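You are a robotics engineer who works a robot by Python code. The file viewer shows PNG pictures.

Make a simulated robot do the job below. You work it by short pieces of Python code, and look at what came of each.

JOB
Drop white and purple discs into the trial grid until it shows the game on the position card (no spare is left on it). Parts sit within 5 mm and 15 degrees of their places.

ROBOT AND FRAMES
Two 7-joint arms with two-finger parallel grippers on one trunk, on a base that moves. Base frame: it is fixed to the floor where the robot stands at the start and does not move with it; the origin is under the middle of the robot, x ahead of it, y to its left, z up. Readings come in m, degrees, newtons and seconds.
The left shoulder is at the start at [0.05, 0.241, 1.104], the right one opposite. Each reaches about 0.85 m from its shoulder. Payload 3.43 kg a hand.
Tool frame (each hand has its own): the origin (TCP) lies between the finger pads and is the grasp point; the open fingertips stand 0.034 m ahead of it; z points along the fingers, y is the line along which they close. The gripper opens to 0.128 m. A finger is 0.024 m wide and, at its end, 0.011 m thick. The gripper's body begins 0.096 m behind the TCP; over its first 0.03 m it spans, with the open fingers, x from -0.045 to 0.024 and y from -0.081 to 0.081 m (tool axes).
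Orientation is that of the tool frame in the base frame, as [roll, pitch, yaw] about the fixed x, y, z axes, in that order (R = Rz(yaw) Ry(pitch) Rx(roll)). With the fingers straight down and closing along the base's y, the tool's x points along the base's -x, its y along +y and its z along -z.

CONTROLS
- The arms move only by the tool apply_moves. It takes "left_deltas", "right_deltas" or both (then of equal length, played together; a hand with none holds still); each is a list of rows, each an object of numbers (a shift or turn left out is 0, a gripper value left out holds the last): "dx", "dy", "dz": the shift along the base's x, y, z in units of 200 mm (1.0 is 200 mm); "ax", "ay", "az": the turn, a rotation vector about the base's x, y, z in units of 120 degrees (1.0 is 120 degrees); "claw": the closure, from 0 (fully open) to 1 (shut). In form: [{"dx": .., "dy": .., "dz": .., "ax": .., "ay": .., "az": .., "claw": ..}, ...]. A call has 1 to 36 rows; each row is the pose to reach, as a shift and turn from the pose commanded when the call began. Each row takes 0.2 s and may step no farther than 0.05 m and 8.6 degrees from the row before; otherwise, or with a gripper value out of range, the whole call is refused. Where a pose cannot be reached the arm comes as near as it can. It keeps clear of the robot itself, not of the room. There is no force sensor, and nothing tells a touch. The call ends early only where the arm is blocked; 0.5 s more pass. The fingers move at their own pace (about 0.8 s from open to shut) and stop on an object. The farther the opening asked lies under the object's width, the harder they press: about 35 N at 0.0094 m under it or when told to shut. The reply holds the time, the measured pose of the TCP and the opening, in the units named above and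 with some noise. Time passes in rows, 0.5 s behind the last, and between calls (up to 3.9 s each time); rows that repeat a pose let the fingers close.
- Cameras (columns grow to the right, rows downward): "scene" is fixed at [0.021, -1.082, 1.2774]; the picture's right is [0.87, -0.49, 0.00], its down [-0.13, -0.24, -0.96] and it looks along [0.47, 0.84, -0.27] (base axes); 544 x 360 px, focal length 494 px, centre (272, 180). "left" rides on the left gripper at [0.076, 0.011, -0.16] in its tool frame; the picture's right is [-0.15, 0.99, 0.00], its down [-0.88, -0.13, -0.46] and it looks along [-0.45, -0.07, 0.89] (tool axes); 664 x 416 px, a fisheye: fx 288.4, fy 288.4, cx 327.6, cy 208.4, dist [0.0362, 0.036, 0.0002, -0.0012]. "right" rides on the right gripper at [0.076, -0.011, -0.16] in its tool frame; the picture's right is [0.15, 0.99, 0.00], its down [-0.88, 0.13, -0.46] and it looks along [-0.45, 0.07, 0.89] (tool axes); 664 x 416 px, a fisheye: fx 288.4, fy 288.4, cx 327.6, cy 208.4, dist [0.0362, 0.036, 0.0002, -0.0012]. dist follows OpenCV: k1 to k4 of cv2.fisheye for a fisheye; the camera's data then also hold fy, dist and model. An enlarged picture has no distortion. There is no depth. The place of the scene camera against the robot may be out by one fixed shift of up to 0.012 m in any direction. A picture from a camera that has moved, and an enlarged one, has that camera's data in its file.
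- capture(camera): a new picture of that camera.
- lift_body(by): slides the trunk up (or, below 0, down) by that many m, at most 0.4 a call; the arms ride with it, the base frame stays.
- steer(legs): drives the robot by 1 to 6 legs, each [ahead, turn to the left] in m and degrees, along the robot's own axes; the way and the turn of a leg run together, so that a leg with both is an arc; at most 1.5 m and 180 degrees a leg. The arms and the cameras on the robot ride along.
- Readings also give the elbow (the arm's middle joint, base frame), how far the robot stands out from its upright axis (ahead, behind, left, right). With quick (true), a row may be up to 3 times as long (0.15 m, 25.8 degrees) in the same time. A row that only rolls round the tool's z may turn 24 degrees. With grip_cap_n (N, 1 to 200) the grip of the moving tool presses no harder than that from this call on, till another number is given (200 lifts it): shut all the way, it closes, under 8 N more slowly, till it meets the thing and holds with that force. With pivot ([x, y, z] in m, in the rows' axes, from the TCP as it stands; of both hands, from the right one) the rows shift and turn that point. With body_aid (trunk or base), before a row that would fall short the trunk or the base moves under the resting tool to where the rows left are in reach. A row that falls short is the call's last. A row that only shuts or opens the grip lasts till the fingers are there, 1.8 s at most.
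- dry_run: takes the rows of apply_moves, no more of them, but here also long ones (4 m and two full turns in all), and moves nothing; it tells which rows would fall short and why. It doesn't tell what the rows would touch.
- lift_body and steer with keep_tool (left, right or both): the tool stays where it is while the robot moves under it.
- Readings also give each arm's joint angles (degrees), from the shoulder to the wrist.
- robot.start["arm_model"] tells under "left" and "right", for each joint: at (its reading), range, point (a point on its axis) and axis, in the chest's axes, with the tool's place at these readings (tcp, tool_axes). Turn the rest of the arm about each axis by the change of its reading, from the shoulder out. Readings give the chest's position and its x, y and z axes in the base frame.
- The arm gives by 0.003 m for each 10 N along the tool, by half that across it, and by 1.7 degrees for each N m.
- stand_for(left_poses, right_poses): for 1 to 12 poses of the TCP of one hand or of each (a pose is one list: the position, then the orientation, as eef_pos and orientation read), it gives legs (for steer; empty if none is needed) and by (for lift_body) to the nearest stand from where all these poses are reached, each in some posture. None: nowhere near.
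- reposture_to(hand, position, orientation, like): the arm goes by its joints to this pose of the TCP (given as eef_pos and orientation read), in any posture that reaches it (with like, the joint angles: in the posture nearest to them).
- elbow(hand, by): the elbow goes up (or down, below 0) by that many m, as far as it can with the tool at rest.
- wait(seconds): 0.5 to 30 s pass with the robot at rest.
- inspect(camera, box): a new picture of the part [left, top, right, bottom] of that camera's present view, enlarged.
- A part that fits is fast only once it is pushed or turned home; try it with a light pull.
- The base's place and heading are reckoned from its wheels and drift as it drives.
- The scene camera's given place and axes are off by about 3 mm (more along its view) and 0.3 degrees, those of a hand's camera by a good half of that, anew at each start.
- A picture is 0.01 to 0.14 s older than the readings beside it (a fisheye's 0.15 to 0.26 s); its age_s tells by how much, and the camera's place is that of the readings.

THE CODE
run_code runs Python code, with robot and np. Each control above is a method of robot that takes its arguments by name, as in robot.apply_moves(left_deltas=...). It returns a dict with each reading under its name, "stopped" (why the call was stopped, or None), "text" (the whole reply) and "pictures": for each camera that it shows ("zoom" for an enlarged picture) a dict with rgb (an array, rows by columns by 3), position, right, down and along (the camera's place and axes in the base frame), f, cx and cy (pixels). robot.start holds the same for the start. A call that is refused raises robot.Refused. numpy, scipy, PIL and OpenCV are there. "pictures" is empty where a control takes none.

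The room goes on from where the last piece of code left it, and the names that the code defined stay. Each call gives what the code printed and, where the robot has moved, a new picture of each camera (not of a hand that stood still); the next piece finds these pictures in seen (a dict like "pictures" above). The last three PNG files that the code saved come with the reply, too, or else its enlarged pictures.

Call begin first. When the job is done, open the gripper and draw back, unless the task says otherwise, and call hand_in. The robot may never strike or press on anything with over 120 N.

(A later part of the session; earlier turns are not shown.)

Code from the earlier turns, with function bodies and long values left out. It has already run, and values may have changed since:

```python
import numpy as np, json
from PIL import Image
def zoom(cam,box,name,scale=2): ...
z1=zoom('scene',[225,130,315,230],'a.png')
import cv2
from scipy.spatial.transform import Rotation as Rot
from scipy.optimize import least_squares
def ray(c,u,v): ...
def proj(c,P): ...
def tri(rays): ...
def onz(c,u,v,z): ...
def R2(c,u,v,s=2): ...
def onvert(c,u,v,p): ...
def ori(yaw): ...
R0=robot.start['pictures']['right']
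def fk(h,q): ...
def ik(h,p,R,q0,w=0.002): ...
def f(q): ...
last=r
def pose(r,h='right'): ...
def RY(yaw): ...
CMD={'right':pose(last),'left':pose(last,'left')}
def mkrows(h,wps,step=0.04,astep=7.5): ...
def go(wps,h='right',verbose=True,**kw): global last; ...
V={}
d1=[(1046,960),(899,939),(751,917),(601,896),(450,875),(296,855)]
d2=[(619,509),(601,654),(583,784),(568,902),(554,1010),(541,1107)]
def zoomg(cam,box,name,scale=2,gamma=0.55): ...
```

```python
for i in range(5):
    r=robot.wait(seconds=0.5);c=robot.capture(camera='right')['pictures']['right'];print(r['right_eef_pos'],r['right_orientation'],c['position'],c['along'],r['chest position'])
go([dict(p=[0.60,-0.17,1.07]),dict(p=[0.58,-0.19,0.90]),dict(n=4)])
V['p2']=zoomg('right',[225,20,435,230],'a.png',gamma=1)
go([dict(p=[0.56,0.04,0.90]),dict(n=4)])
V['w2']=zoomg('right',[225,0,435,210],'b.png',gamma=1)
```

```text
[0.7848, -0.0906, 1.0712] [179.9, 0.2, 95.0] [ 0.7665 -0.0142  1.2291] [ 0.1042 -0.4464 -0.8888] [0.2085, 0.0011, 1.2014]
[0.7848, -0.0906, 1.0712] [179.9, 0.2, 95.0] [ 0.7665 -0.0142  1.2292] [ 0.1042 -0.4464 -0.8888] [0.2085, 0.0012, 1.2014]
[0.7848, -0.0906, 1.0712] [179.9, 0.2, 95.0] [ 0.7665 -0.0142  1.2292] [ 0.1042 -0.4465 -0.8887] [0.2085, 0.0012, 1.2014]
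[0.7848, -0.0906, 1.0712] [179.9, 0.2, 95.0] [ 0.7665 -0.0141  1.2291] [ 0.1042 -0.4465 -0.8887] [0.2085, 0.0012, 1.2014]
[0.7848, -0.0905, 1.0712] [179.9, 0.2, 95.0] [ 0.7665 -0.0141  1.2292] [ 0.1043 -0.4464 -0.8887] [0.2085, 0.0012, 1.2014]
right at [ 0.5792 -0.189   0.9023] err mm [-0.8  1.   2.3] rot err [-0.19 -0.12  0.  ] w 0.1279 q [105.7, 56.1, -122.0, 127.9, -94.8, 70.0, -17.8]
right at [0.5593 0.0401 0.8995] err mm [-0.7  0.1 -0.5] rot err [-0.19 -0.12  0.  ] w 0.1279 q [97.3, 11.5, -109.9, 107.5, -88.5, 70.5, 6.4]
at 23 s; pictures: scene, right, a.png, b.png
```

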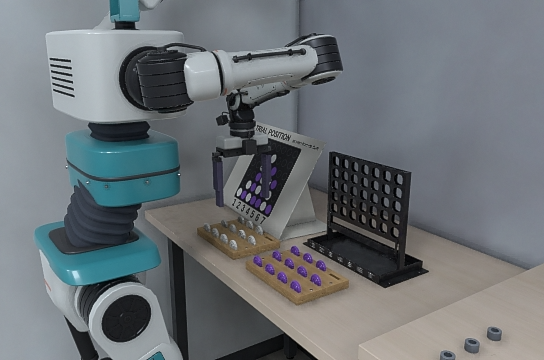

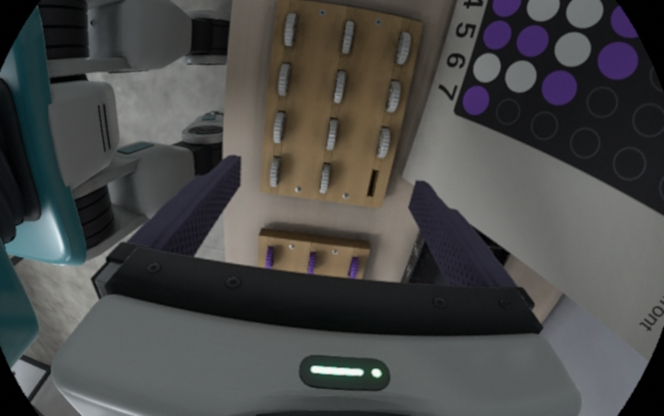

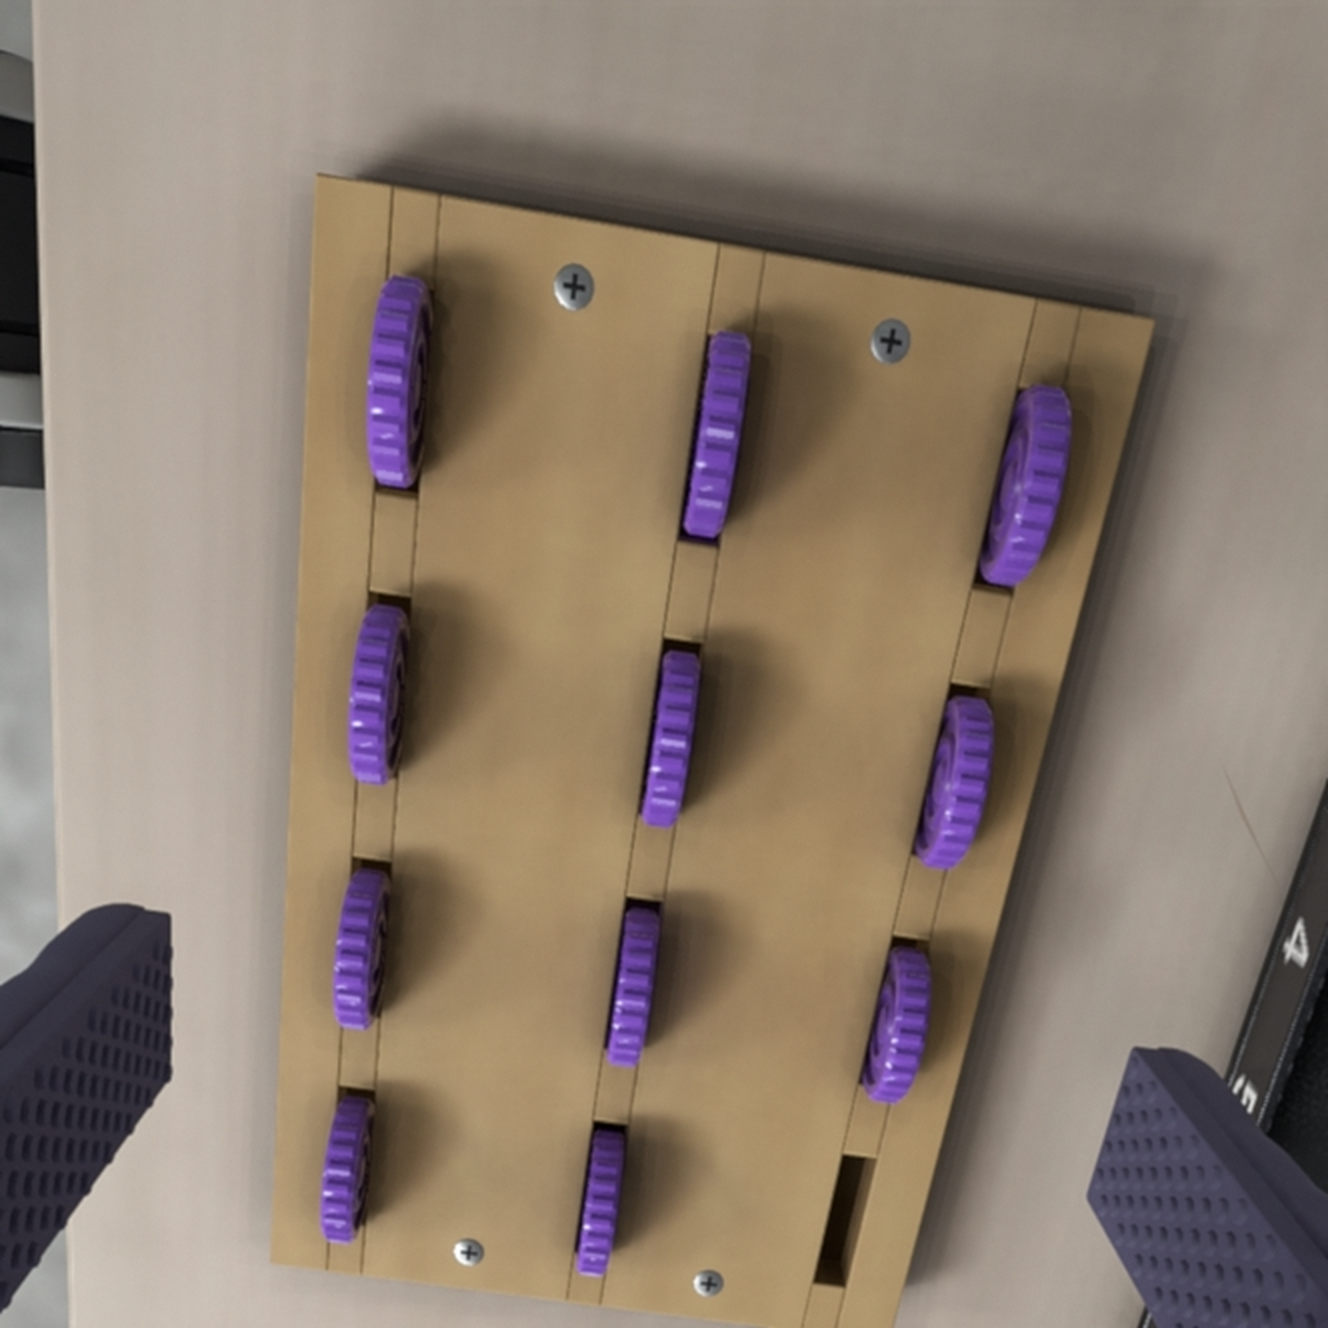

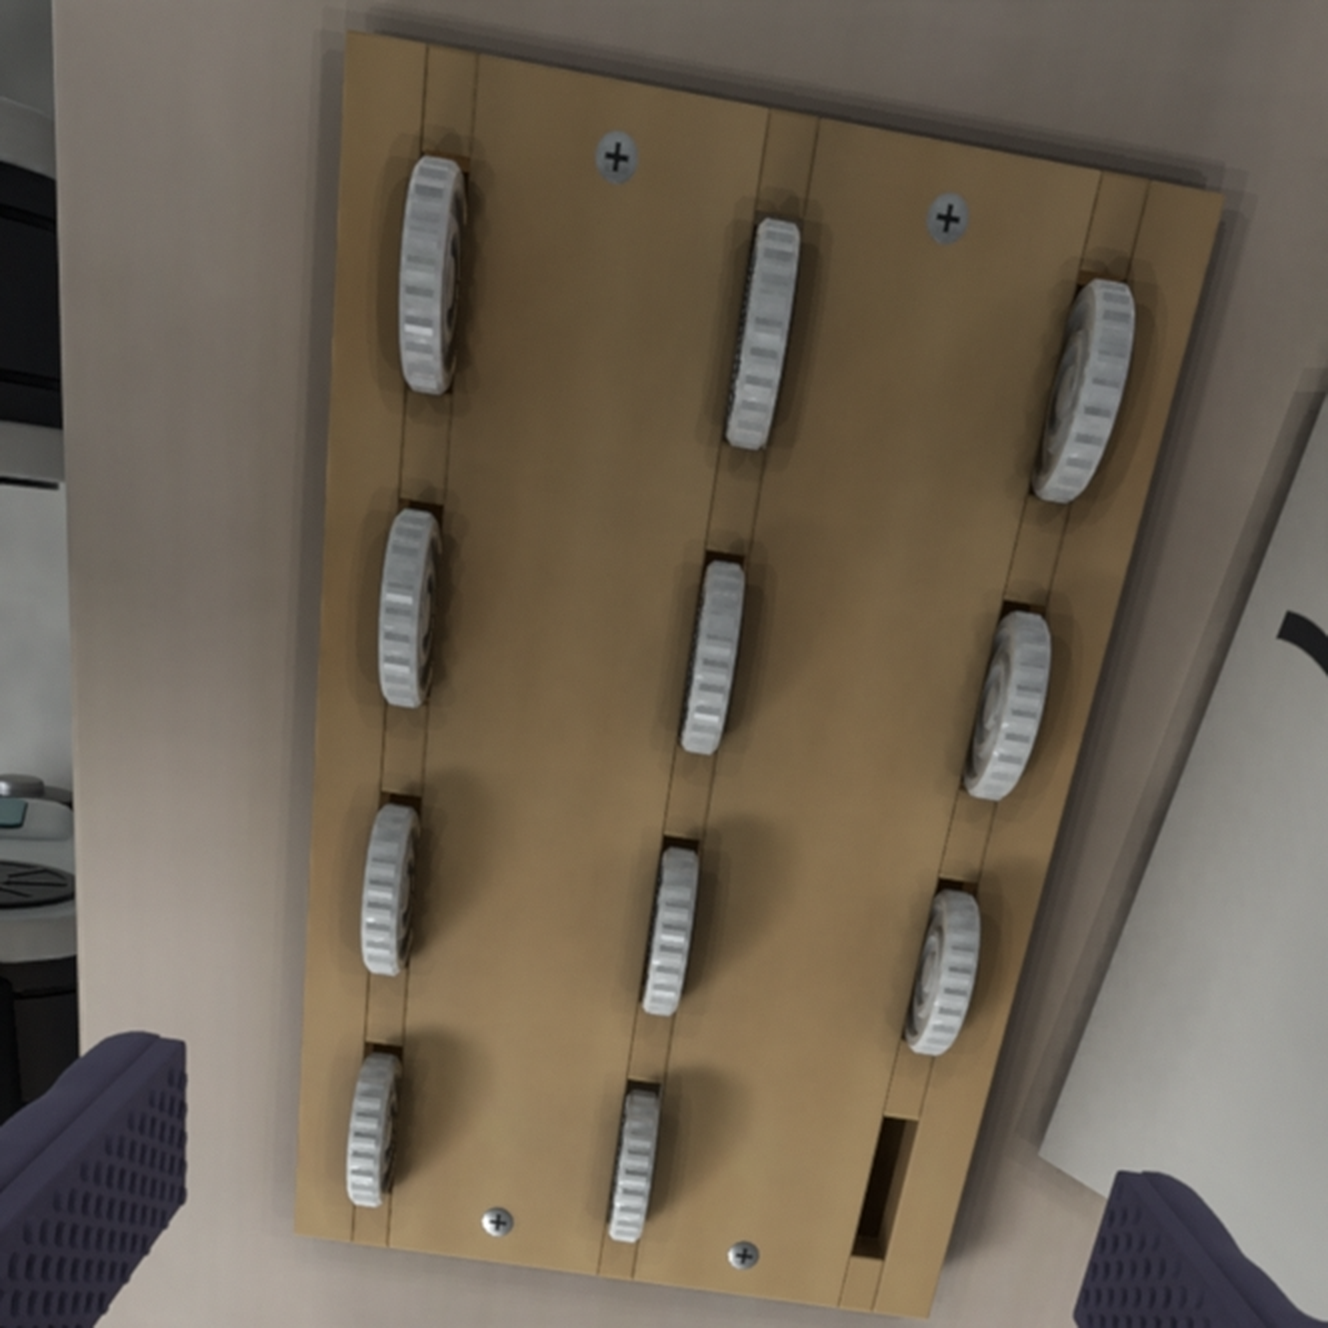

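```python
OBS={'p1':dict(Pa=(242,504),Pb=(225,773),Pc=(1132,676),Pd=(1079,931)),
'w1':dict(Wa=(254,574),Wb=(190,811),Wc=(1040,725),Wd=(948,951)),
'g1':dict(Ga=(1225,399),**{f'D{i+1}':d for i,d in enumerate(d1)}),
'g2':dict(Pc=(52,317),Pd=(191,340),Pb=(86,763),Wa=(35,77),Wb=(185,103),Ga=(536,263),Gb=(779,304),Gc=(479,891),Gd=(671,917),**{f'D{i+1}':d for i,d in enumerate(d2)}),
'g3':dict(Pb=(10,962),Ga=(532,91),Gb=(917,163),Gc=(436,1152),Gd=(728,1193),D2=(741,151),D3=(696,466),D4=(658,737),D5=(624,974),D6=(594,1183)),
'g4':dict(Ga=(525,95),Gb=(909,158),D1=(690,606),D2=(654,832),D3=(622,1031),D4=(596,1210)),
'p2':dict(Pa=(468,1252),Pb=(708,1283),Pc=(574,286),Pd=(891,341)),
'w2':dict(Wa=(497,1222),Wb=(743,1255),Wc=(617,157),Wd=(948,218))}
GRP={'p1':'1','w1':'1','g1':'1'}
def camfix(c,m,e=np.zeros(6)):
    M=np.array([c['right'],c['down'],c['along']]).T
    u,s,vt=np.linalg.svd(M);M=u@vt
    pos=c['position']+M@m[:3]+e[:3];M2=Rot.from_rotvec(e[3:]).as_matrix()@M@Rot.from_rotvec(m[3:6]).as_matrix()
    d=dict(c);d.update(position=pos,right=M2[:,0],down=M2[:,1],along=M2[:,2]);return d
def bundle(sp=0.0005,sr=0.1,show=True):
    names=sorted({n for o in OBS.values() for n in o});gs=sorted({GRP.get(v,v) for v in OBS})
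    X0=np.array([tri([R2(V[v],*o[n]) for v,o in OBS.items() if n in o])[0] for n in names])
    def un(x): return x[:6],x[6:6+6*len(gs)].reshape(-1,6),x[6+6*len(gs):].reshape(-1,3)
    def f(x):
        m,E,X=un(x);res=[m[:3]/0.002,m[3:]/np.radians(0.2),(E[:,:3]/sp).ravel(),(E[:,3:]/np.radians(sr)).ravel()]
        for v,o in OBS.items():
            c=camfix(V[v],m,E[gs.index(GRP.get(v,v))])
            res.append(((proj(c,X[[names.index(n) for n in o]])*2-np.array(list(o.values())))/1.2).ravel())
        return np.concatenate(res)
    s=least_squares(f,np.r_[np.zeros(6+6*len(gs)),X0.ravel()],x_scale=0.001);m,E,X=un(s.x)
    if show:
        print('cost',s.cost,'n',len(s.fun)-len(s.x),'mount',m[:3]*1000,np.degrees(m[3:]))
        for g,e in zip(gs,E): print(g,(e[:3]*1000).round(2),np.degrees(e[3:]).round(3))
        for n,x in zip(names,X): print(n,x)
    return m,dict(zip(gs,E)),dict(zip(names,X))
m,E,LM=bundle()
```

```text
cost 5073.401326434928 n 54 mount [-33.7156  40.7993  21.3666] [ 4.988   2.7648 -0.5132]
1 [2.31 0.97 2.87] [-0.816  0.533 -0.087]
g2 [-7.65  4.   -6.44] [-0.611 -0.669  1.027]
g3 [  3.92 -11.55  -0.39] [ 0.333  0.381 -0.974]
g4 [-1.29  1.35  1.32] [-0.003 -0.023  0.182]
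p2 [2.8  2.93 3.59] [ 0.556 -0.762  0.031]
w2 [-0.08  2.3  -0.95] [0.511 0.019 0.256]
D1 [ 0.7629 -0.1048  1.0181]
D2 [ 0.7661 -0.1331  1.0219]
D3 [ 0.7698 -0.164   1.0173]
D4 [ 0.7737 -0.1952  1.0137]
D5 [ 0.7767 -0.2263  1.0147]
D6 [ 0.7801 -0.2569  1.0141]
Ga [ 0.7134 -0.0412  0.7201]
Gb [ 0.8195 -0.0259  0.705 ]
Gc [ 0.7437 -0.3597  0.624 ]
Gd [ 0.8673 -0.3584  0.5883]
Pa [ 0.556  -0.3029  0.7492]
Pb [ 0.6056 -0.291   0.7693]
Pc [ 0.534  -0.1125  0.7378]
Pd [ 0.5908 -0.107   0.7462]
Wa [ 0.5266 -0.0341  0.7548]
Wb [ 0.58   -0.0284  0.7548]
Wc [0.5054 0.1455 0.7784]
Wd [0.559  0.156  0.7652]
at 23 s; pictures: none, as the robot has not moved
```

```python
for v,o in OBS.items():
    print(v,V[v]['position'],V[v]['f'],V[v]['cx'],V[v]['cy'])
    for n,uv in o.items():
        z={'P':0.763,'W':0.763,'G':0.747,'D':0.9935}[n[0]]
        print('   ',n,onz(V[v],uv[0]/2,uv[1]/2,z))
```

```text
p1 [ 0.4774 -0.1635  1.3846] 1390.3 455.4 826.0
    Pa [ 0.5619 -0.2834  0.763 ]
    Pb [ 0.6165 -0.2785  0.763 ]
    Pc [ 0.546  -0.0953  0.763 ]
    Pd [ 0.6005 -0.0906  0.763 ]
w1 [ 0.4774 -0.1635  1.3846] 1323.4 -149.8 718.8
    Wa [ 0.5391 -0.0163  0.763 ]
    Wb [ 0.5935 -0.0118  0.763 ]
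    Wc [0.523  0.1716 0.763 ]
    Wd [0.5775 0.1763 0.763 ]
g1 [ 0.4774 -0.1635  1.3846] 1025.7 523.6 263.8
    Ga [ 0.7284 -0.0322  0.747 ]
    D1 [ 0.7824 -0.0804  0.9935]
    D2 [ 0.7855 -0.1159  0.9935]
    D3 [ 0.7883 -0.1512  0.9935]
    D4 [ 0.7915 -0.1866  0.9935]
    D5 [ 0.7947 -0.2217  0.9935]
    D6 [ 0.7984 -0.2571  0.9935]
g2 [ 0.7833 -0.042   1.2876] 590.7 325.5 461.4
    Pc [ 0.5506 -0.0979  0.763 ]
    Pd [ 0.6047 -0.0935  0.763 ]
    Pb [ 0.5669 -0.2849  0.763 ]
    Wa [ 0.5442 -0.0192  0.763 ]
    Wb [ 0.5981 -0.0146  0.763 ]
    Ga [ 0.7321 -0.0352  0.747 ]
    Gb [ 0.8307 -0.0268  0.747 ]
    Gc [ 0.756  -0.3159  0.747 ]
    Gd [ 0.8544 -0.3077  0.747 ]
    D1 [ 0.7842 -0.0839  0.9935]
    D2 [ 0.7873 -0.1188  0.9935]
    D3 [ 0.79   -0.1537  0.9935]
    D4 [ 0.7931 -0.1886  0.9935]
    D5 [ 0.7961 -0.2239  0.9935]
    D6 [ 0.7989 -0.2588  0.9935]
g3 [ 0.7826 -0.1344  1.2405] 776.5 323.3 686.4
    Pb [ 0.6181 -0.2819  0.763 ]
    Ga [ 0.7299 -0.0369  0.747 ]
    Gb [ 0.8284 -0.0286  0.747 ]
    Gc [ 0.7536 -0.318   0.747 ]
    Gd [ 0.852  -0.3097  0.747 ]
    D2 [ 0.7833 -0.0854  0.9935]
    D3 [ 0.7862 -0.1204  0.9935]
    D4 [ 0.7892 -0.1553  0.9935]
    D5 [ 0.792  -0.1903  0.9935]
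    D6 [ 0.7949 -0.2256  0.9935]
g4 [ 0.7665 -0.014   1.2291] 860.6 341.3 465.3
    Ga [ 0.7297 -0.0346  0.747 ]
    Gb [ 0.8281 -0.0262  0.747 ]
    D1 [ 0.7833 -0.0822  0.9935]
    D2 [ 0.7861 -0.1171  0.9935]
    D3 [ 0.7889 -0.1519  0.9935]
    D4 [ 0.7921 -0.187   0.9935]
p2 [ 0.5616 -0.1134  1.06  ] 766.9 323.6 600.1
    Pa [ 0.5606 -0.2844  0.763 ]
    Pb [ 0.6143 -0.2799  0.763 ]
    Pc [ 0.5452 -0.0986  0.763 ]
    Pd [ 0.599  -0.0941  0.763 ]
w2 [0.5422 0.1165 1.058 ] 743.1 323.5 659.6
    Wa [ 0.5398 -0.017   0.763 ]
    Wb [ 0.5936 -0.0124  0.763 ]
    Wc [0.5246 0.1691 0.763 ]
    Wd [0.5784 0.1736 0.763 ]
at 23 s; pictures: none, as the robot has not moved
```

```python
OBS['g2']['Pa']=OBS['g2'].pop('Pb')
o=OBS['g3'];dd=[o.pop(f'D{i}') for i in range(2,7)]
for i,d in enumerate(dd): o[f'D{i+1}']=d
m,E,LM=bundle()
m,E,LM=bundle(0.0012,0.15)
for v in ['g2','g3','g4','p2','w2']: print(v,V[v]['along'],V[v]['right'],V[v]['age_s'])
```

```text
cost 13.376045437623494 n 54 mount [ 0.211  -1.5651 -0.8369] [ 0.0212 -0.1889  0.0559]
1 [-0.05 -0.06 -0.61] [ 0.013  0.074 -0.122]
g2 [0.25 0.24 0.31] [-0.066  0.162  0.005]
g3 [-0.06  0.31  0.03] [-0.019 -0.054  0.046]
g4 [-0.06 -0.65  0.36] [-0.036 -0.075 -0.027]
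p2 [ 0.25 -0.13 -0.  ] [-0.026 -0.053  0.027]
w2 [-0.34  0.3  -0.08] [0.07  0.073 0.037]
D1 [ 0.7828 -0.0826  0.9895]
D2 [ 0.7856 -0.1182  0.9897]
D3 [ 0.7885 -0.1537  0.9896]
D4 [ 0.7915 -0.1893  0.9898]
D5 [ 0.7943 -0.2248  0.9903]
D6 [ 0.7973 -0.2601  0.9907]
Ga [ 0.7284 -0.034   0.7413]
Gb [ 0.828  -0.0257  0.7416]
Gc [ 0.7519 -0.3191  0.739 ]
Gd [ 0.852  -0.3113  0.7377]
Pa [ 0.5598 -0.2868  0.7563]
Pb [ 0.6146 -0.2818  0.7572]
Pc [ 0.5444 -0.0968  0.7573]
Pd [ 0.5993 -0.0924  0.7573]
Wa [ 0.5378 -0.0171  0.757 ]
Wb [ 0.5927 -0.0127  0.7567]
Wc [0.5225 0.1728 0.7558]
Wd [0.5776 0.1773 0.7558]
cost 7.018584808288708 n 54 mount [-0.5699 -1.2904 -0.6736] [ 0.0381 -0.079   0.0439]
1 [-0.07 -0.39 -0.96] [-0.006  0.061 -0.11 ]
g2 [0.33 0.5  0.57] [-0.088  0.19  -0.026]
g3 [-0.1   0.54  0.05] [-0.035 -0.063  0.025]
g4 [-0.23 -1.02  0.52] [ 0.037 -0.093 -0.026]
p2 [ 0.57 -0.16 -0.03] [-0.008 -0.046  0.039]
w2 [-0.5   0.52 -0.15] [0.046 0.041 0.055]
D1 [ 0.7824 -0.0829  0.9899]
D2 [ 0.7853 -0.1184  0.99  ]
D3 [ 0.7882 -0.1538  0.9899]
D4 [ 0.7912 -0.1894  0.99  ]
D5 [ 0.794  -0.2248  0.9905]
D6 [ 0.797 -0.26   0.991]
Ga [ 0.7284 -0.034   0.741 ]
Gb [ 0.8281 -0.0256  0.7411]
Gc [ 0.7521 -0.3189  0.7398]
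Gd [ 0.8521 -0.311   0.7387]
Pa [ 0.5601 -0.2868  0.7565]
Pb [ 0.6149 -0.2818  0.7571]
Pc [ 0.5445 -0.097   0.7575]
Pd [ 0.5993 -0.0926  0.7575]
Wa [ 0.5378 -0.0173  0.757 ]
Wb [ 0.5927 -0.0128  0.7567]
Wc [0.5223 0.1726 0.7559]
Wd [0.5773 0.1771 0.7557]
g2 [ 0.1018 -0.4462 -0.8891] [ 0.9731  0.2304 -0.0042] 0.181
g3 [ 0.105  -0.4466 -0.8885] [ 0.9733  0.2294 -0.0004] 0.195
g4 [ 0.1042 -0.4462 -0.8889] [ 0.9731  0.2306 -0.0018] 0.192
p2 [ 0.1038 -0.4466 -0.8887] [ 0.9735  0.2289 -0.0013] 0.181
w2 [ 0.104  -0.4486 -0.8876] [ 0.9737  0.2281 -0.0013] 0.177
at 23 s; pictures: none, as the robot has not moved
```

```python
m,E,LM=bundle(0.0008,0.12,False)
def CF(v): return camfix(V[v],m,E[GRP.get(v,v)])
def frame(k):
    a,b,c,d=[LM[k+s] for s in 'abcd'];o=(a+b+c+d)/4;ev=(c+d-a-b);ev[2]=0;ev/=np.linalg.norm(ev);return o,np.array([ev[1],-ev[0],0]),ev
for k in 'PWG':
    o,eu,ev=frame(k);print(k,o,np.degrees(np.arctan2(-ev[0],ev[1])) if k!='G' else np.degrees(np.arctan2(ev[0],-ev[1])))
ends={'P':{'p1':{(0,0):[(261,368),(424,396)],(0,1):[(507,415),(667,443)],(0,2):[(750,462),(906,490)],(0,3):[(996,510),(1151,539)],
 (1,0):[(241,648),(398,676)],(1,1):[(477,693),(631,720)],(1,2):[(710,736),(861,763)],(1,3):[(948,780),(1096,808)],
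 (2,1):[(450,949),(597,975)],(2,2):[(674,989),(818,1014)],(2,3):[(903,1031),(1045,1056)]},
 'p2':{(0,3):[(393,488),(408,276)],(0,2):[(370,785),(388,604)],(0,1):[(351,1029),(371,867)],(0,0):[(337,1243),(356,1096)],
 (1,3):[(703,538),(731,333)],(1,2):[(657,827),(682,651)],(1,1):[(622,1067),(643,907)],(1,0):[(590,1276),(609,1130)],
 (2,3):[(1000,587),(1050,385)],(2,2):[(937,870),(972,696)],(2,1):[(884,1104),(912,945)]}},
 'W':{'w1':{(0,0):[(300,453),(447,481)],(0,1):[(514,495),(662,523)],(0,2):[(726,537),(876,565)],(0,3):[(935,578),(1086,607)],
 (1,0):[(233,700),(375,728)],(1,1):[(440,740),(582,767)],(1,2):[(643,779),(787,807)],(1,3):[(845,817),(990,846)],
 (2,1):[(371,965),(507,994)],(2,2):[(568,1001),(704,1030)],(2,3):[(762,1037),(900,1065)]},
 'w2':{(0,3):[(428,394),(441,156)],(0,2):[(402,708),(417,509)],(0,1):[(383,976),(399,804)],(0,0):[(365,1207),(381,1052)],
 (1,3):[(745,449),(780,219)],(1,2):[(698,754),(725,561)],(1,1):[(658,1015),(681,848)],(1,0):[(625,1242),(643,1090)],
 (2,3):[(1053,503),(1112,280)],(2,2):[(984,800),(1030,612)],(2,1):[(925,1055),(961,890)]}}}
DISC={}
for k in 'PW':
    o,eu,ev=frame(k);vs=list(ends[k])
    for ij in ends[k][vs[0]]:
        A=[];b=[];us=[]
        for v in vs:
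            for s,uv in zip((1,-1),ends[k][v][ij]):
                p,d=R2(CF(v),*uv);p2=np.array([(p-o)@ev,p[2]]);d2_=np.array([d@ev,d[2]]);d2_/=np.linalg.norm(d2_)
                n=np.array([-d2_[1],d2_[0]]);A.append([n[0],n[1],-s]);b.append(n@p2)
                us.append(((p+d*(0.764-p[2])/d[2])-o)@eu)
        x=np.linalg.lstsq(np.array(A),np.array(b),rcond=None)[0]
        print(k,ij,'v,z,r',(x*1000).round(1),'u',(np.array(us)*1000).round(1))
        DISC[k,ij]=x
# slot widths
c=CF('g3')
for a,b in [((714,148),(770,155)),((635,734),(683,740)),((603,971),(648,977))]: print('grid slot',np.linalg.norm(onz(c,a[0]/2,a[1]/2,0.99)-onz(c,b[0]/2,b[1]/2,0.99)))
c=CF('w2')
for a,b in [((746,330),(790,336)),((693,655),(734,661))]: print('disc',np.linalg.norm(onz(c,a[0]/2,a[1]/2,0.778)-onz(c,b[0]/2,b[1]/2,0.778)))
print('tray slot',np.linalg.norm(onz(c,707/2,550/2,0.757)-onz(c,747/2,556/2,0.757)))
```

```text
P [ 0.5796 -0.1895  0.7571] 4.669675043833494
W [0.5575 0.08   0.7563] 4.615612285316323
G [ 0.7901 -0.1724  0.74  ] 4.773093235846205
P (0, 0) v,z,r [-75.5 762.3  16.1] u [-54.7 -55.5 -55.9 -54. ]
P (0, 1) v,z,r [-25.5 762.   16.3] u [-55.  -55.7 -55.9 -54.1]
P (0, 2) v,z,r [ 24.6 764.8  16.1] u [-55.2 -55.7 -55.3 -54.2]
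P (0, 3) v,z,r [ 76.1 764.5  16.2] u [-55.2 -55.5 -54.7 -54.5]
P (1, 0) v,z,r [-75.6 762.   16.2] u [-0.1 -0.4  0.3 -0.4]
P (1, 1) v,z,r [-25.5 762.1  16.4] u [ 0.  -0.4  0.3 -0.4]
P (1, 2) v,z,r [ 24.6 764.4  16.2] u [-0.2 -0.5  0.  -0.3]
P (1, 3) v,z,r [ 76.  766.9  16. ] u [-0.4 -0.3  0.4 -0.2]
P (2, 1) v,z,r [-25.6 761.7  16.4] u [55.  54.9 56.  54. ]
P (2, 2) v,z,r [ 24.5 764.5  16.2] u [54.9 54.7 55.4 54.2]
P (2, 3) v,z,r [ 76.2 767.6  16.1] u [55.1 54.9 54.5 54.9]
W (0, 0) v,z,r [-76.4 761.   16.4] u [-55.  -55.2 -55.6 -54.5]
W (0, 1) v,z,r [-26.5 760.7  16.4] u [-55.1 -55.4 -55.1 -54.3]
W (0, 2) v,z,r [ 23.7 760.9  16.4] u [-55.1 -55.4 -55.  -54.8]
W (0, 3) v,z,r [ 73.8 760.8  16.2] u [-55.2 -55.3 -54.3 -54.8]
W (1, 0) v,z,r [-76.3 760.9  16.4] u [-0.5 -0.3  0.7 -0.5]
W (1, 1) v,z,r [-26.3 760.8  16.3] u [-0.3 -0.3  0.2 -0.4]
W (1, 2) v,z,r [ 23.8 760.7  16.3] u [-0.2 -0.1  0.  -0.5]
W (1, 3) v,z,r [ 73.7 761.5  16.2] u [-0.3  0.1 -0.  -0.2]
W (2, 1) v,z,r [-26.2 760.7  16.4] u [54.2 55.2 55.2 54.4]
W (2, 2) v,z,r [ 23.8 760.9  16.3] u [54.2 55.2 54.7 54.7]
W (2, 3) v,z,r [ 73.7 761.5  16.2] u [54.4 55.1 54.2 55. ]
grid slot 0.0072873598357454635
grid slot 0.007245934264891691
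grid slot 0.007271533481554805
disc 0.007017562671065483
disc 0.00714695632930215
tray slot 0.007282898095557947
at 23 s; pictures: none, as the robot has not moved
```

```python
YAW=94.7;RG=RY(YAW)
eu=np.array([np.cos(np.radians(4.7)),np.sin(np.radians(4.7)),0]);ev=np.array([-eu[1],eu[0],0]);ez=np.array([0,0,1.])
def discpos(k,ij):
    o,a,b=frame(k);p=o+a*(ij[0]-1)*0.055+b*DISC[k,ij][0];p[2]=0.7615;return p
# card plane
for a,b in [((325,142),(1295,278)),]:
    pass
print('card top',tri([ray(z1,948/2,88/2),ray(seen['right'],664,300)]) if False else '')
o,d=ray(z1,948/2,88/2);print('card top right corner',o+d*(0.025-o[1])/d[1])
p=discpos('P',(1,1));print(p)
go([dict(p=p+[0,0,0.14],R=RG,claw=0.8),dict(p=p+[0,0,0.065],step=0.025),dict(n=4)])
BOX=[275,115,385,225]
za=zoomg('right',BOX,'a.png',gamma=0.7)
zb=zoomg('scene',[255,215,345,290],'b.png',gamma=1)
```

```text
card top 
card top right corner [0.8143 0.025  1.0073]
[ 0.5817 -0.2149  0.7615]
right at [ 0.5817 -0.2161  0.826 ] err mm [ 0.  -1.2 -0.5] rot err [-0.09 -0.11  0.2 ] w 0.0259 q [93.1, 58.4, -124.0, 122.6, -106.7, 63.0, -20.4]
at 25 s; pictures: scene, right, a.png, b.png
```

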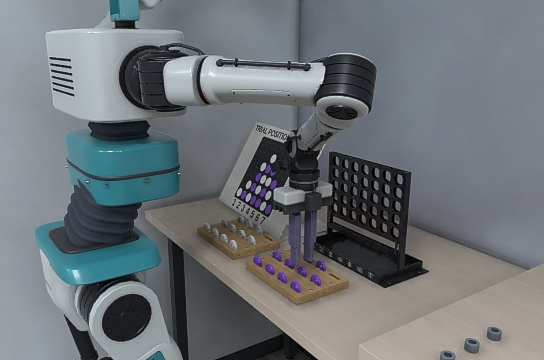

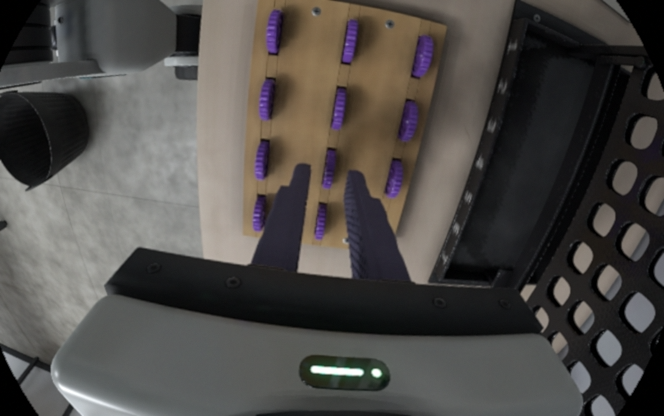

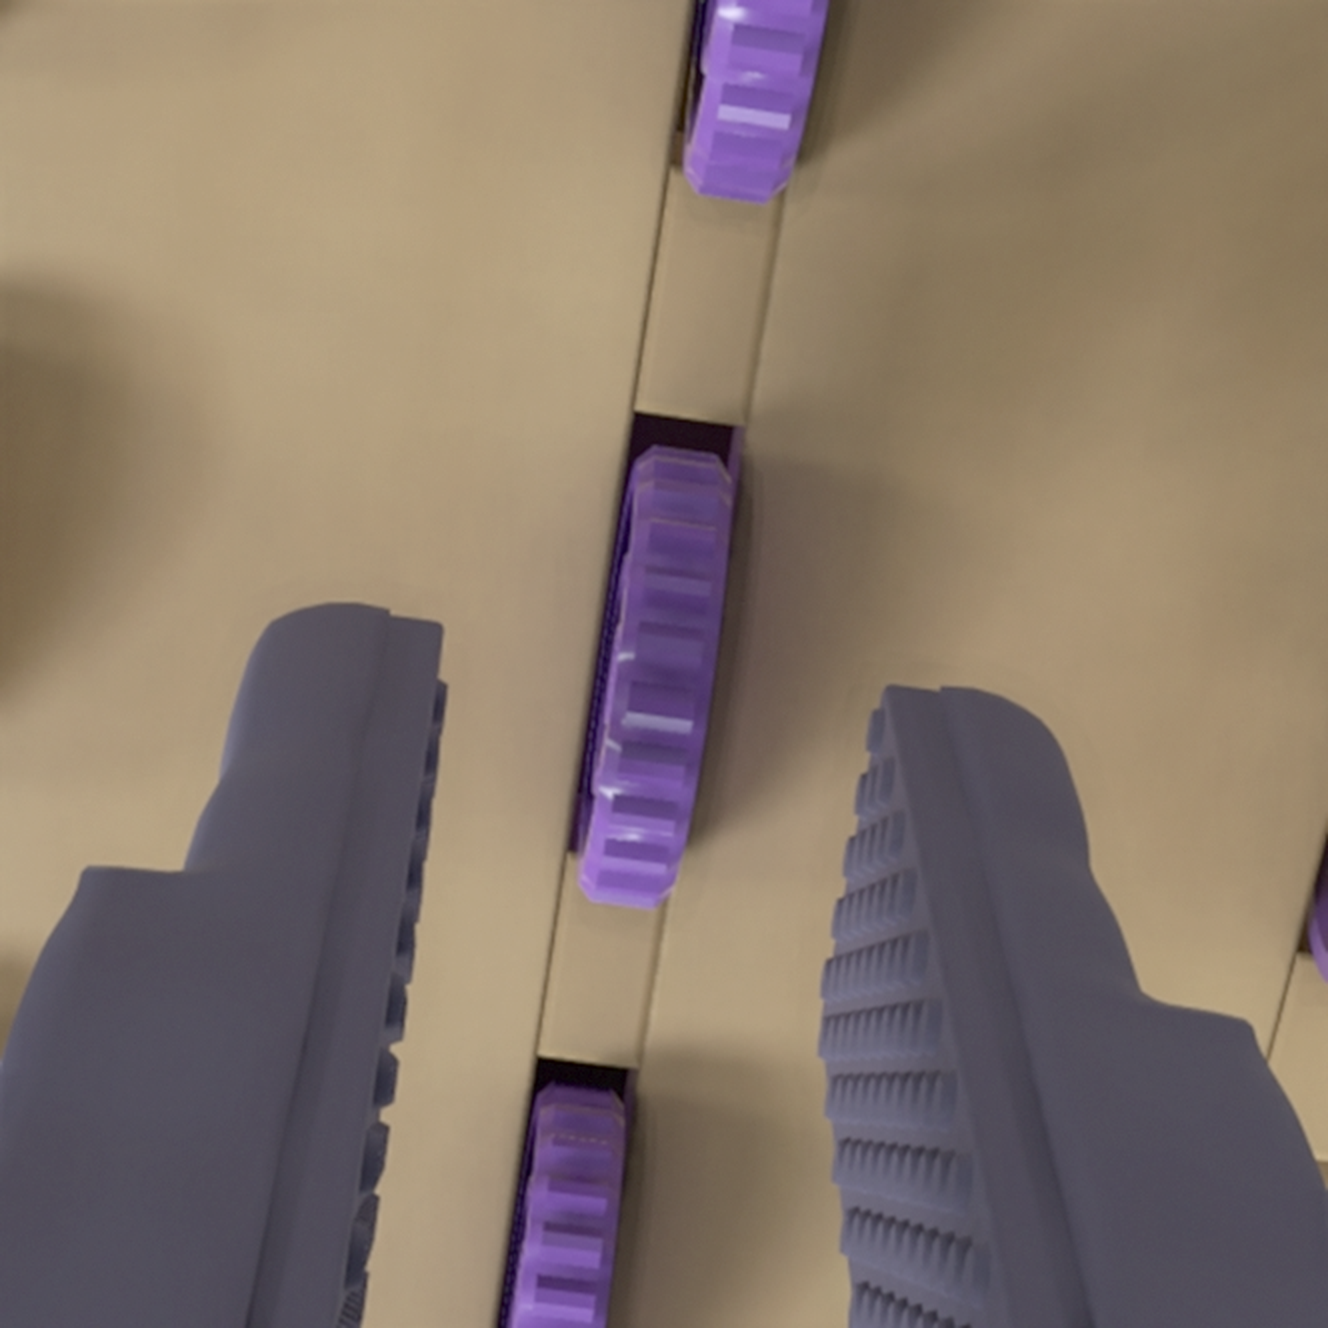

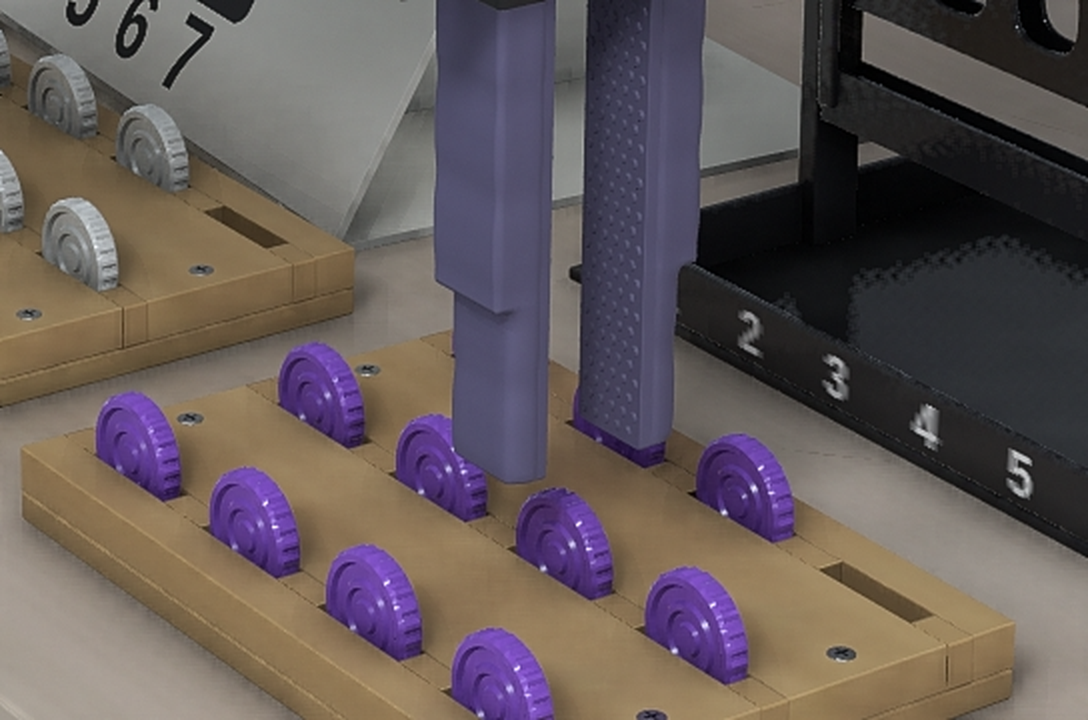

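```python
def meanaxes():
    Ms=[];ps=[]
    for v,rp,ro in [('g2',[0.8007,-0.1176,1.1299],None),('g4',[0.7847,-0.0904,1.0711],[179.9,0.2,95.0]),('p2',[0.5792,-0.189,0.9023],[179.9,0.2,95.0]),('w2',[0.5593,0.0401,0.8995],[179.9,0.2,95.0])]:
        if ro is None: continue
        R=Rot.from_euler('xyz',ro,degrees=True).as_matrix();c=V[v]
        Ms.append(R.T@np.array([c['right'],c['down'],c['along']]).T);ps.append(R.T@(c['position']-rp))
    for c,rp,ro in [(za,last['right_eef_pos'],last['right_orientation']),(R0,robot.start['right_eef_pos'],robot.start['right_orientation'])]:
        R=Rot.from_euler('xyz',ro,degrees=True).as_matrix()
        Ms.append(R.T@np.array([c['right'],c['down'],c['along']]).T);ps.append(R.T@(c['position']-rp))
    print(np.array(ps));M=np.mean(Ms,0);print(M.T);return M
Mt=meanaxes()
def toolcam(z,mm=None,shift=np.zeros(3)):
    d=dict(z);d.update(position=np.array([0.076,-0.011,-0.16]),right=Mt[:,0],down=Mt[:,1],along=Mt[:,2])
    d=camfix(d,m if mm is None else mm);d['position']=d['position']+shift;return d
for mm in (np.zeros(6),m):
    tc=toolcam(za,mm);print(tc['position'])
    for uv in [(442,625),(886,686)]: print(onz(tc,uv[0]/2,uv[1]/2,0.034))
    # slot corners on the tray top
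    h=0.826-0.757
    for uv in [(635,411),(746,426),(537,1057),(639,1068)]: print('  slot',onz(tc,uv[0]/2,uv[1]/2,h))
print(za['f'],za['cx'],za['cy'])
```

```text
[[ 0.0771 -0.0112 -0.1583]
 [ 0.0763 -0.0107 -0.158 ]
 [ 0.077  -0.0101 -0.1588]
 [ 0.0766 -0.0115 -0.1608]
 [ 0.0763 -0.0104 -0.1591]]
[[ 0.1453  0.9894  0.002 ]
 [-0.8805  0.1302 -0.4558]
 [-0.4512  0.0644  0.8901]]
[ 0.076 -0.011 -0.16 ]
[ 0.0101 -0.0135  0.034 ]
[0.0102 0.0138 0.034 ]
  slot [ 0.0155 -0.0025  0.069 ]
  slot [0.0156 0.0053 0.069 ]
  slot [-0.0349 -0.0026  0.069 ]
  slot [-0.0346  0.0052  0.069 ]
[ 0.0776 -0.0115 -0.16  ]
[ 0.0117 -0.0144  0.034 ]
[0.0118 0.0129 0.034 ]
  slot [ 0.0171 -0.0035  0.069 ]
  slot [0.0172 0.0043 0.069 ]
  slot [-0.0332 -0.0037  0.069 ]
  slot [-0.033   0.0041  0.069 ]
1669.9 316.9 565.8
at 25 s; pictures: none, as the robot has not moved
```

```python
SH=np.array([0,0.00075,0])
from scipy.ndimage import map_coordinates, gaussian_filter1d, gaussian_filter
def rectify(z,h,xr,yr,res=0.0001):
    tc=toolcam(z,shift=SH)
    xs=np.arange(xr[1],xr[0]-1e-9,-res);ys=np.arange(yr[0],yr[1]+1e-9,res)
    X,Y=np.meshgrid(xs,ys,indexing='ij');P=np.stack([X,Y,np.full_like(X,h)],-1).reshape(-1,3)
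    uv=proj(tc,P)-0.5
    im=cv2.remap(z['rgb'],uv[:,0].reshape(X.shape).astype(np.float32),uv[:,1].reshape(X.shape).astype(np.float32),cv2.INTER_CUBIC)
    return im,xs,ys
def trayoff(z,h,plot=None):
    # seam lines of the tray beside the slot, just on the camera's side of the disc
    im,xs,ys=rectify(z,h,(0.0195,0.031),(-0.008,0.008),0.00005)
    g=im.astype(float).mean(2).mean(0);hp=gaussian_filter1d(g,8)-gaussian_filter1d(g,1.5)
    best=max((hp[i]+hp[i+k],i,k) for k in range(150,162) for i in range(len(ys)-k))
    _,i,k=best
    return (ys[i]+ys[i+k])/2,k*0.05,hp[i],hp[i+k]
print(trayoff(za,0.069))
p=discpos('P',(1,1))+eu*0.00105
go([dict(p=[p[0],p[1],0.7975],step=0.01),dict(n=3)])
za=zoomg('right',BOX,'a.png',gamma=0.7);print(trayoff(za,0.7975-0.757))
zb=zoomg('scene',[265,235,325,285],'b.png',gamma=1)
```

```text
(np.float64(0.0010249999999999452), 7.95, np.float64(31.845316945350973), np.float64(12.331864855044742))
right at [ 0.5838 -0.216   0.7978] err mm [ 1.1 -1.2  0.3] rot err [-0.09 -0.11  0.2 ] w 0.0259 q [88.9, 56.4, -124.6, 119.2, -109.7, 59.9, -19.7]
(np.float64(-0.0008750000000000433), 7.95, np.float64(26.47894839112554), np.float64(10.120966993709956))
at 27 s; pictures: scene, right, a.png, b.png
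```

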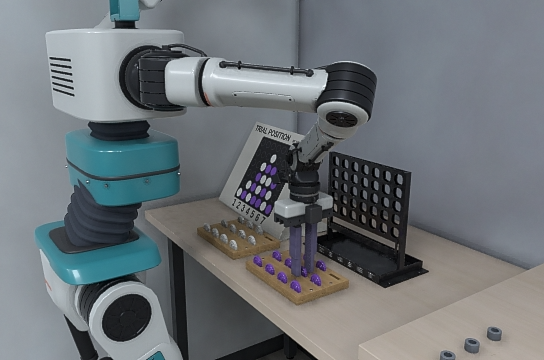

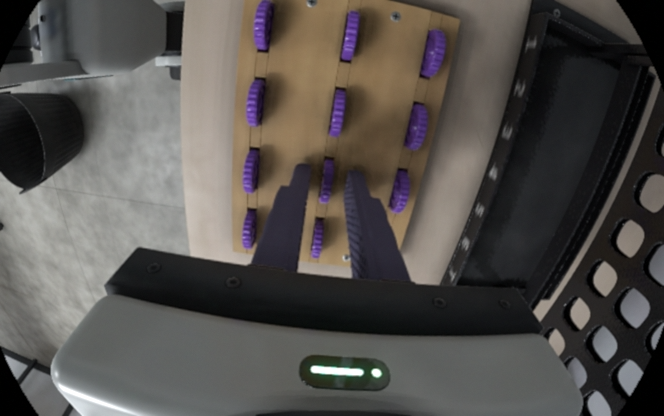

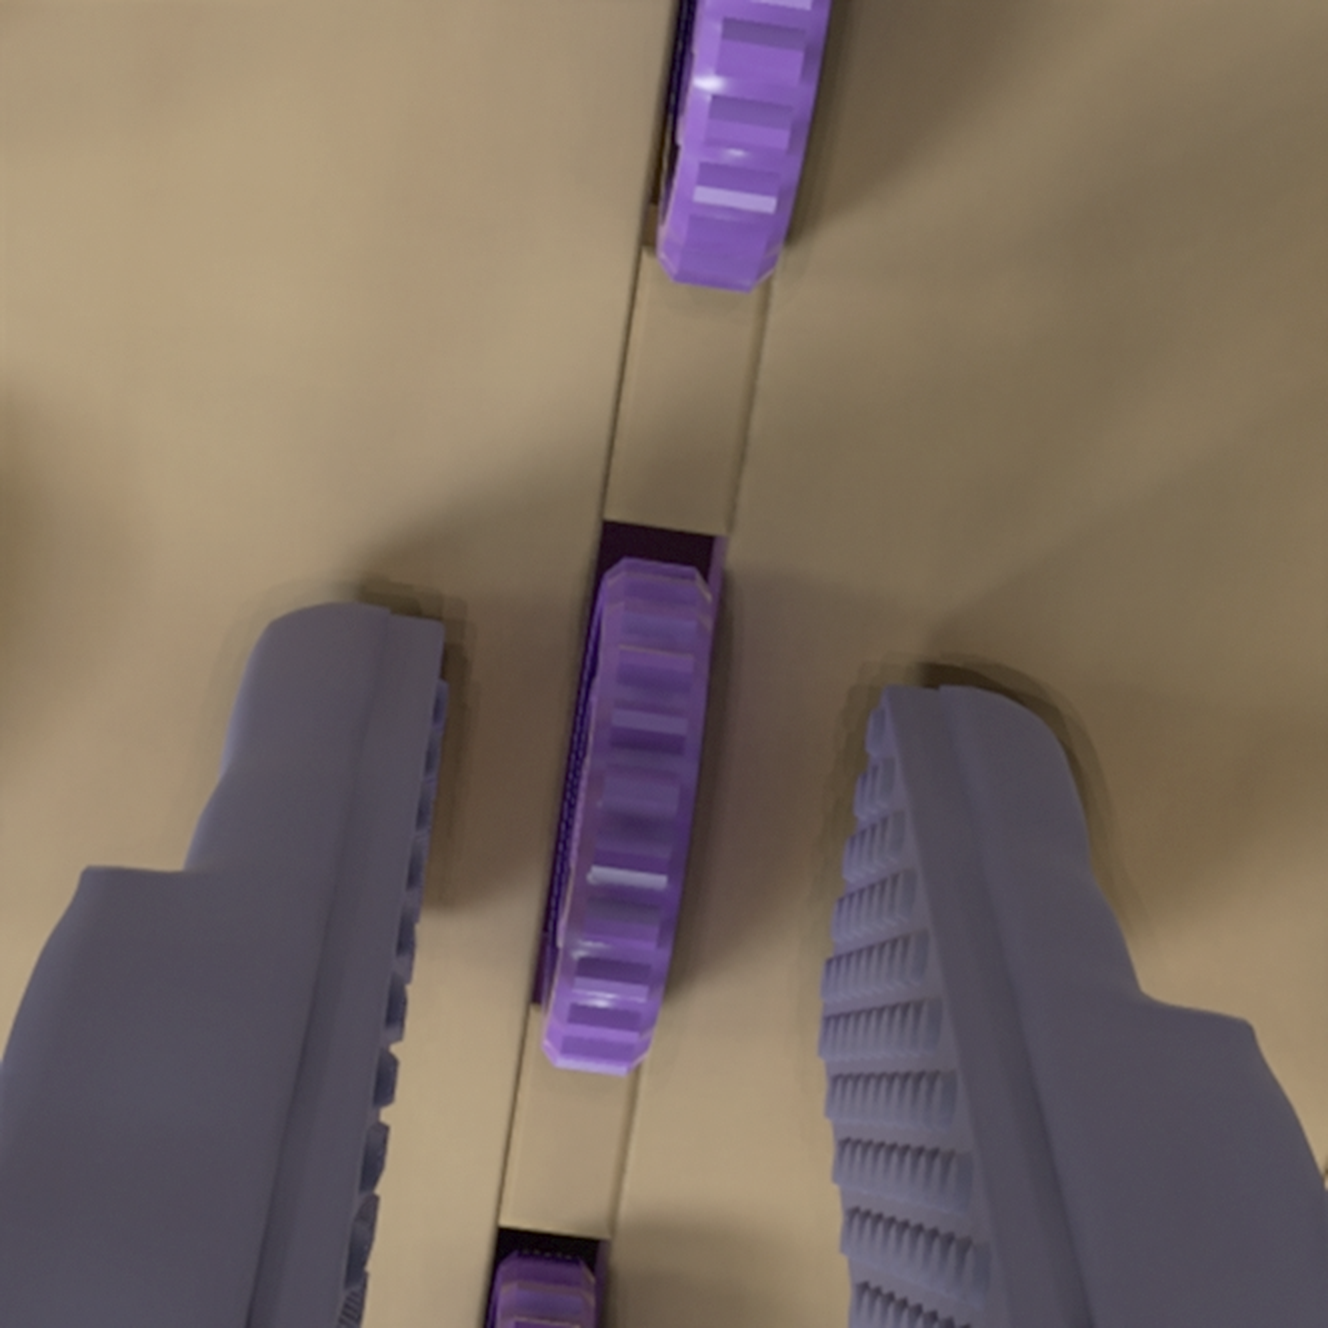

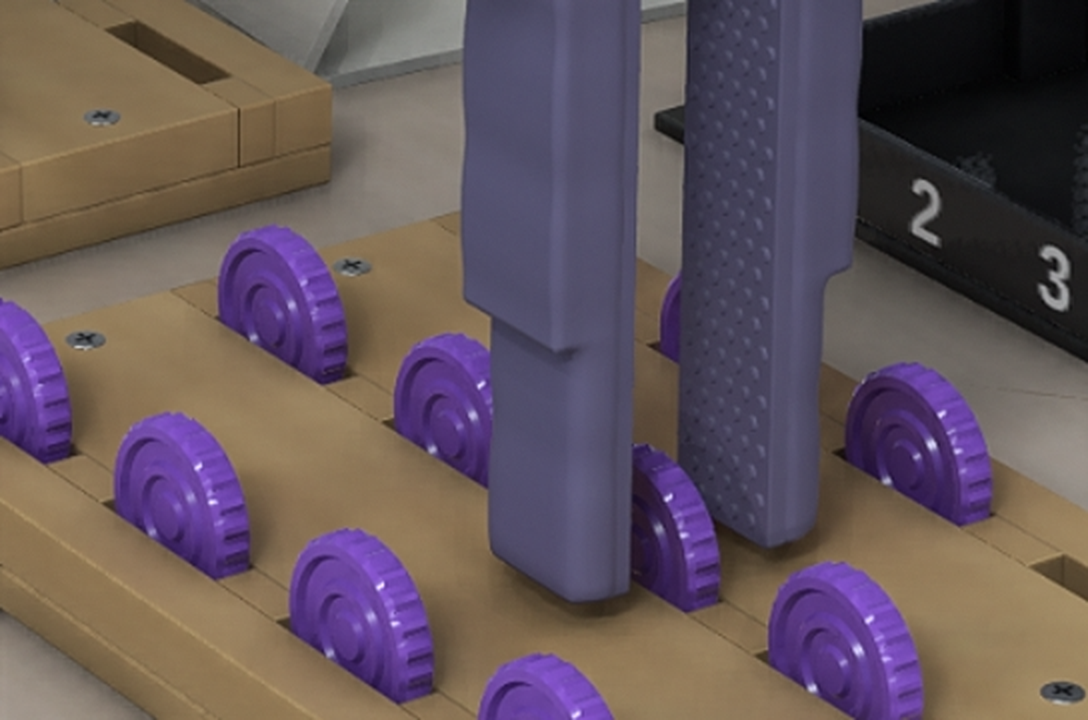

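```python
def nudge(d,n=2,**kw):
    return go([dict(p=CMD['right'][0]+d,n=1),dict(n=n)],**kw)
for it in range(5):
    za=zoomg('right',BOX,None);o=trayoff(za,0.7975-0.757);print(it,'off mm',round(o[0]*1000,2),o[1:],za['position'])
    if abs(o[0])<0.00015: break
    nudge(eu*o[0])
```

```text
0 off mm -0.88 (7.95, np.float64(26.875142908964364), np.float64(10.114737369661398)) [ 0.5659 -0.1403  0.956 ]
right at [ 0.5832 -0.2158  0.7979] err mm [ 1.4 -0.9  0.4] rot err [-0.09 -0.11  0.2 ] w 0.0259 q [88.9, 56.6, -124.7, 119.5, -109.9, 59.9, -19.6]
1 off mm 0.55 (7.9, np.float64(28.652942015685824), np.float64(10.517995256263696)) [ 0.5637 -0.1419  0.9571]
right at [ 0.5833 -0.2159  0.7979] err mm [ 0.9 -1.   0.4] rot err [-0.09 -0.11  0.2 ] w 0.0259 q [88.9, 56.6, -124.7, 119.5, -109.9, 59.9, -19.6]
2 off mm 0.52 (7.95, np.float64(25.072620352457427), np.float64(9.369557184160868)) [ 0.5638 -0.1419  0.9571]
right at [ 0.5838 -0.2152  0.7987] err mm [ 0.9 -0.4  1.2] rot err [-0.09 -0.11  0.2 ] w 0.0259 q [89.1, 56.5, -124.5, 119.3, -109.6, 60.0, -19.8]
3 off mm -0.95 (7.9, np.float64(25.45622683349903), np.float64(9.65095369384943)) [ 0.5654 -0.1414  0.9578]
right at [ 0.5839 -0.2151  0.7988] err mm [ 2.  -0.2  1.3] rot err [-0.09 -0.11  0.2 ] w 0.0259 q [88.9, 56.4, -124.6, 119.4, -109.8, 59.9, -19.5]
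4 off mm -0.23 (7.95, np.float64(26.36956634833443), np.float64(9.826990715423193)) [ 0.5649 -0.1394  0.9572]
right at [ 0.5839 -0.2151  0.7988] err mm [ 2.2 -0.2  1.3] rot err [-0.09 -0.11  0.2 ] w 0.0259 q [88.9, 56.4, -124.6, 119.4, -109.8, 59.9, -19.5]
at 30 s; pictures: scene, 063_zoom.png, 065_zoom.png, 067_zoom.png
```

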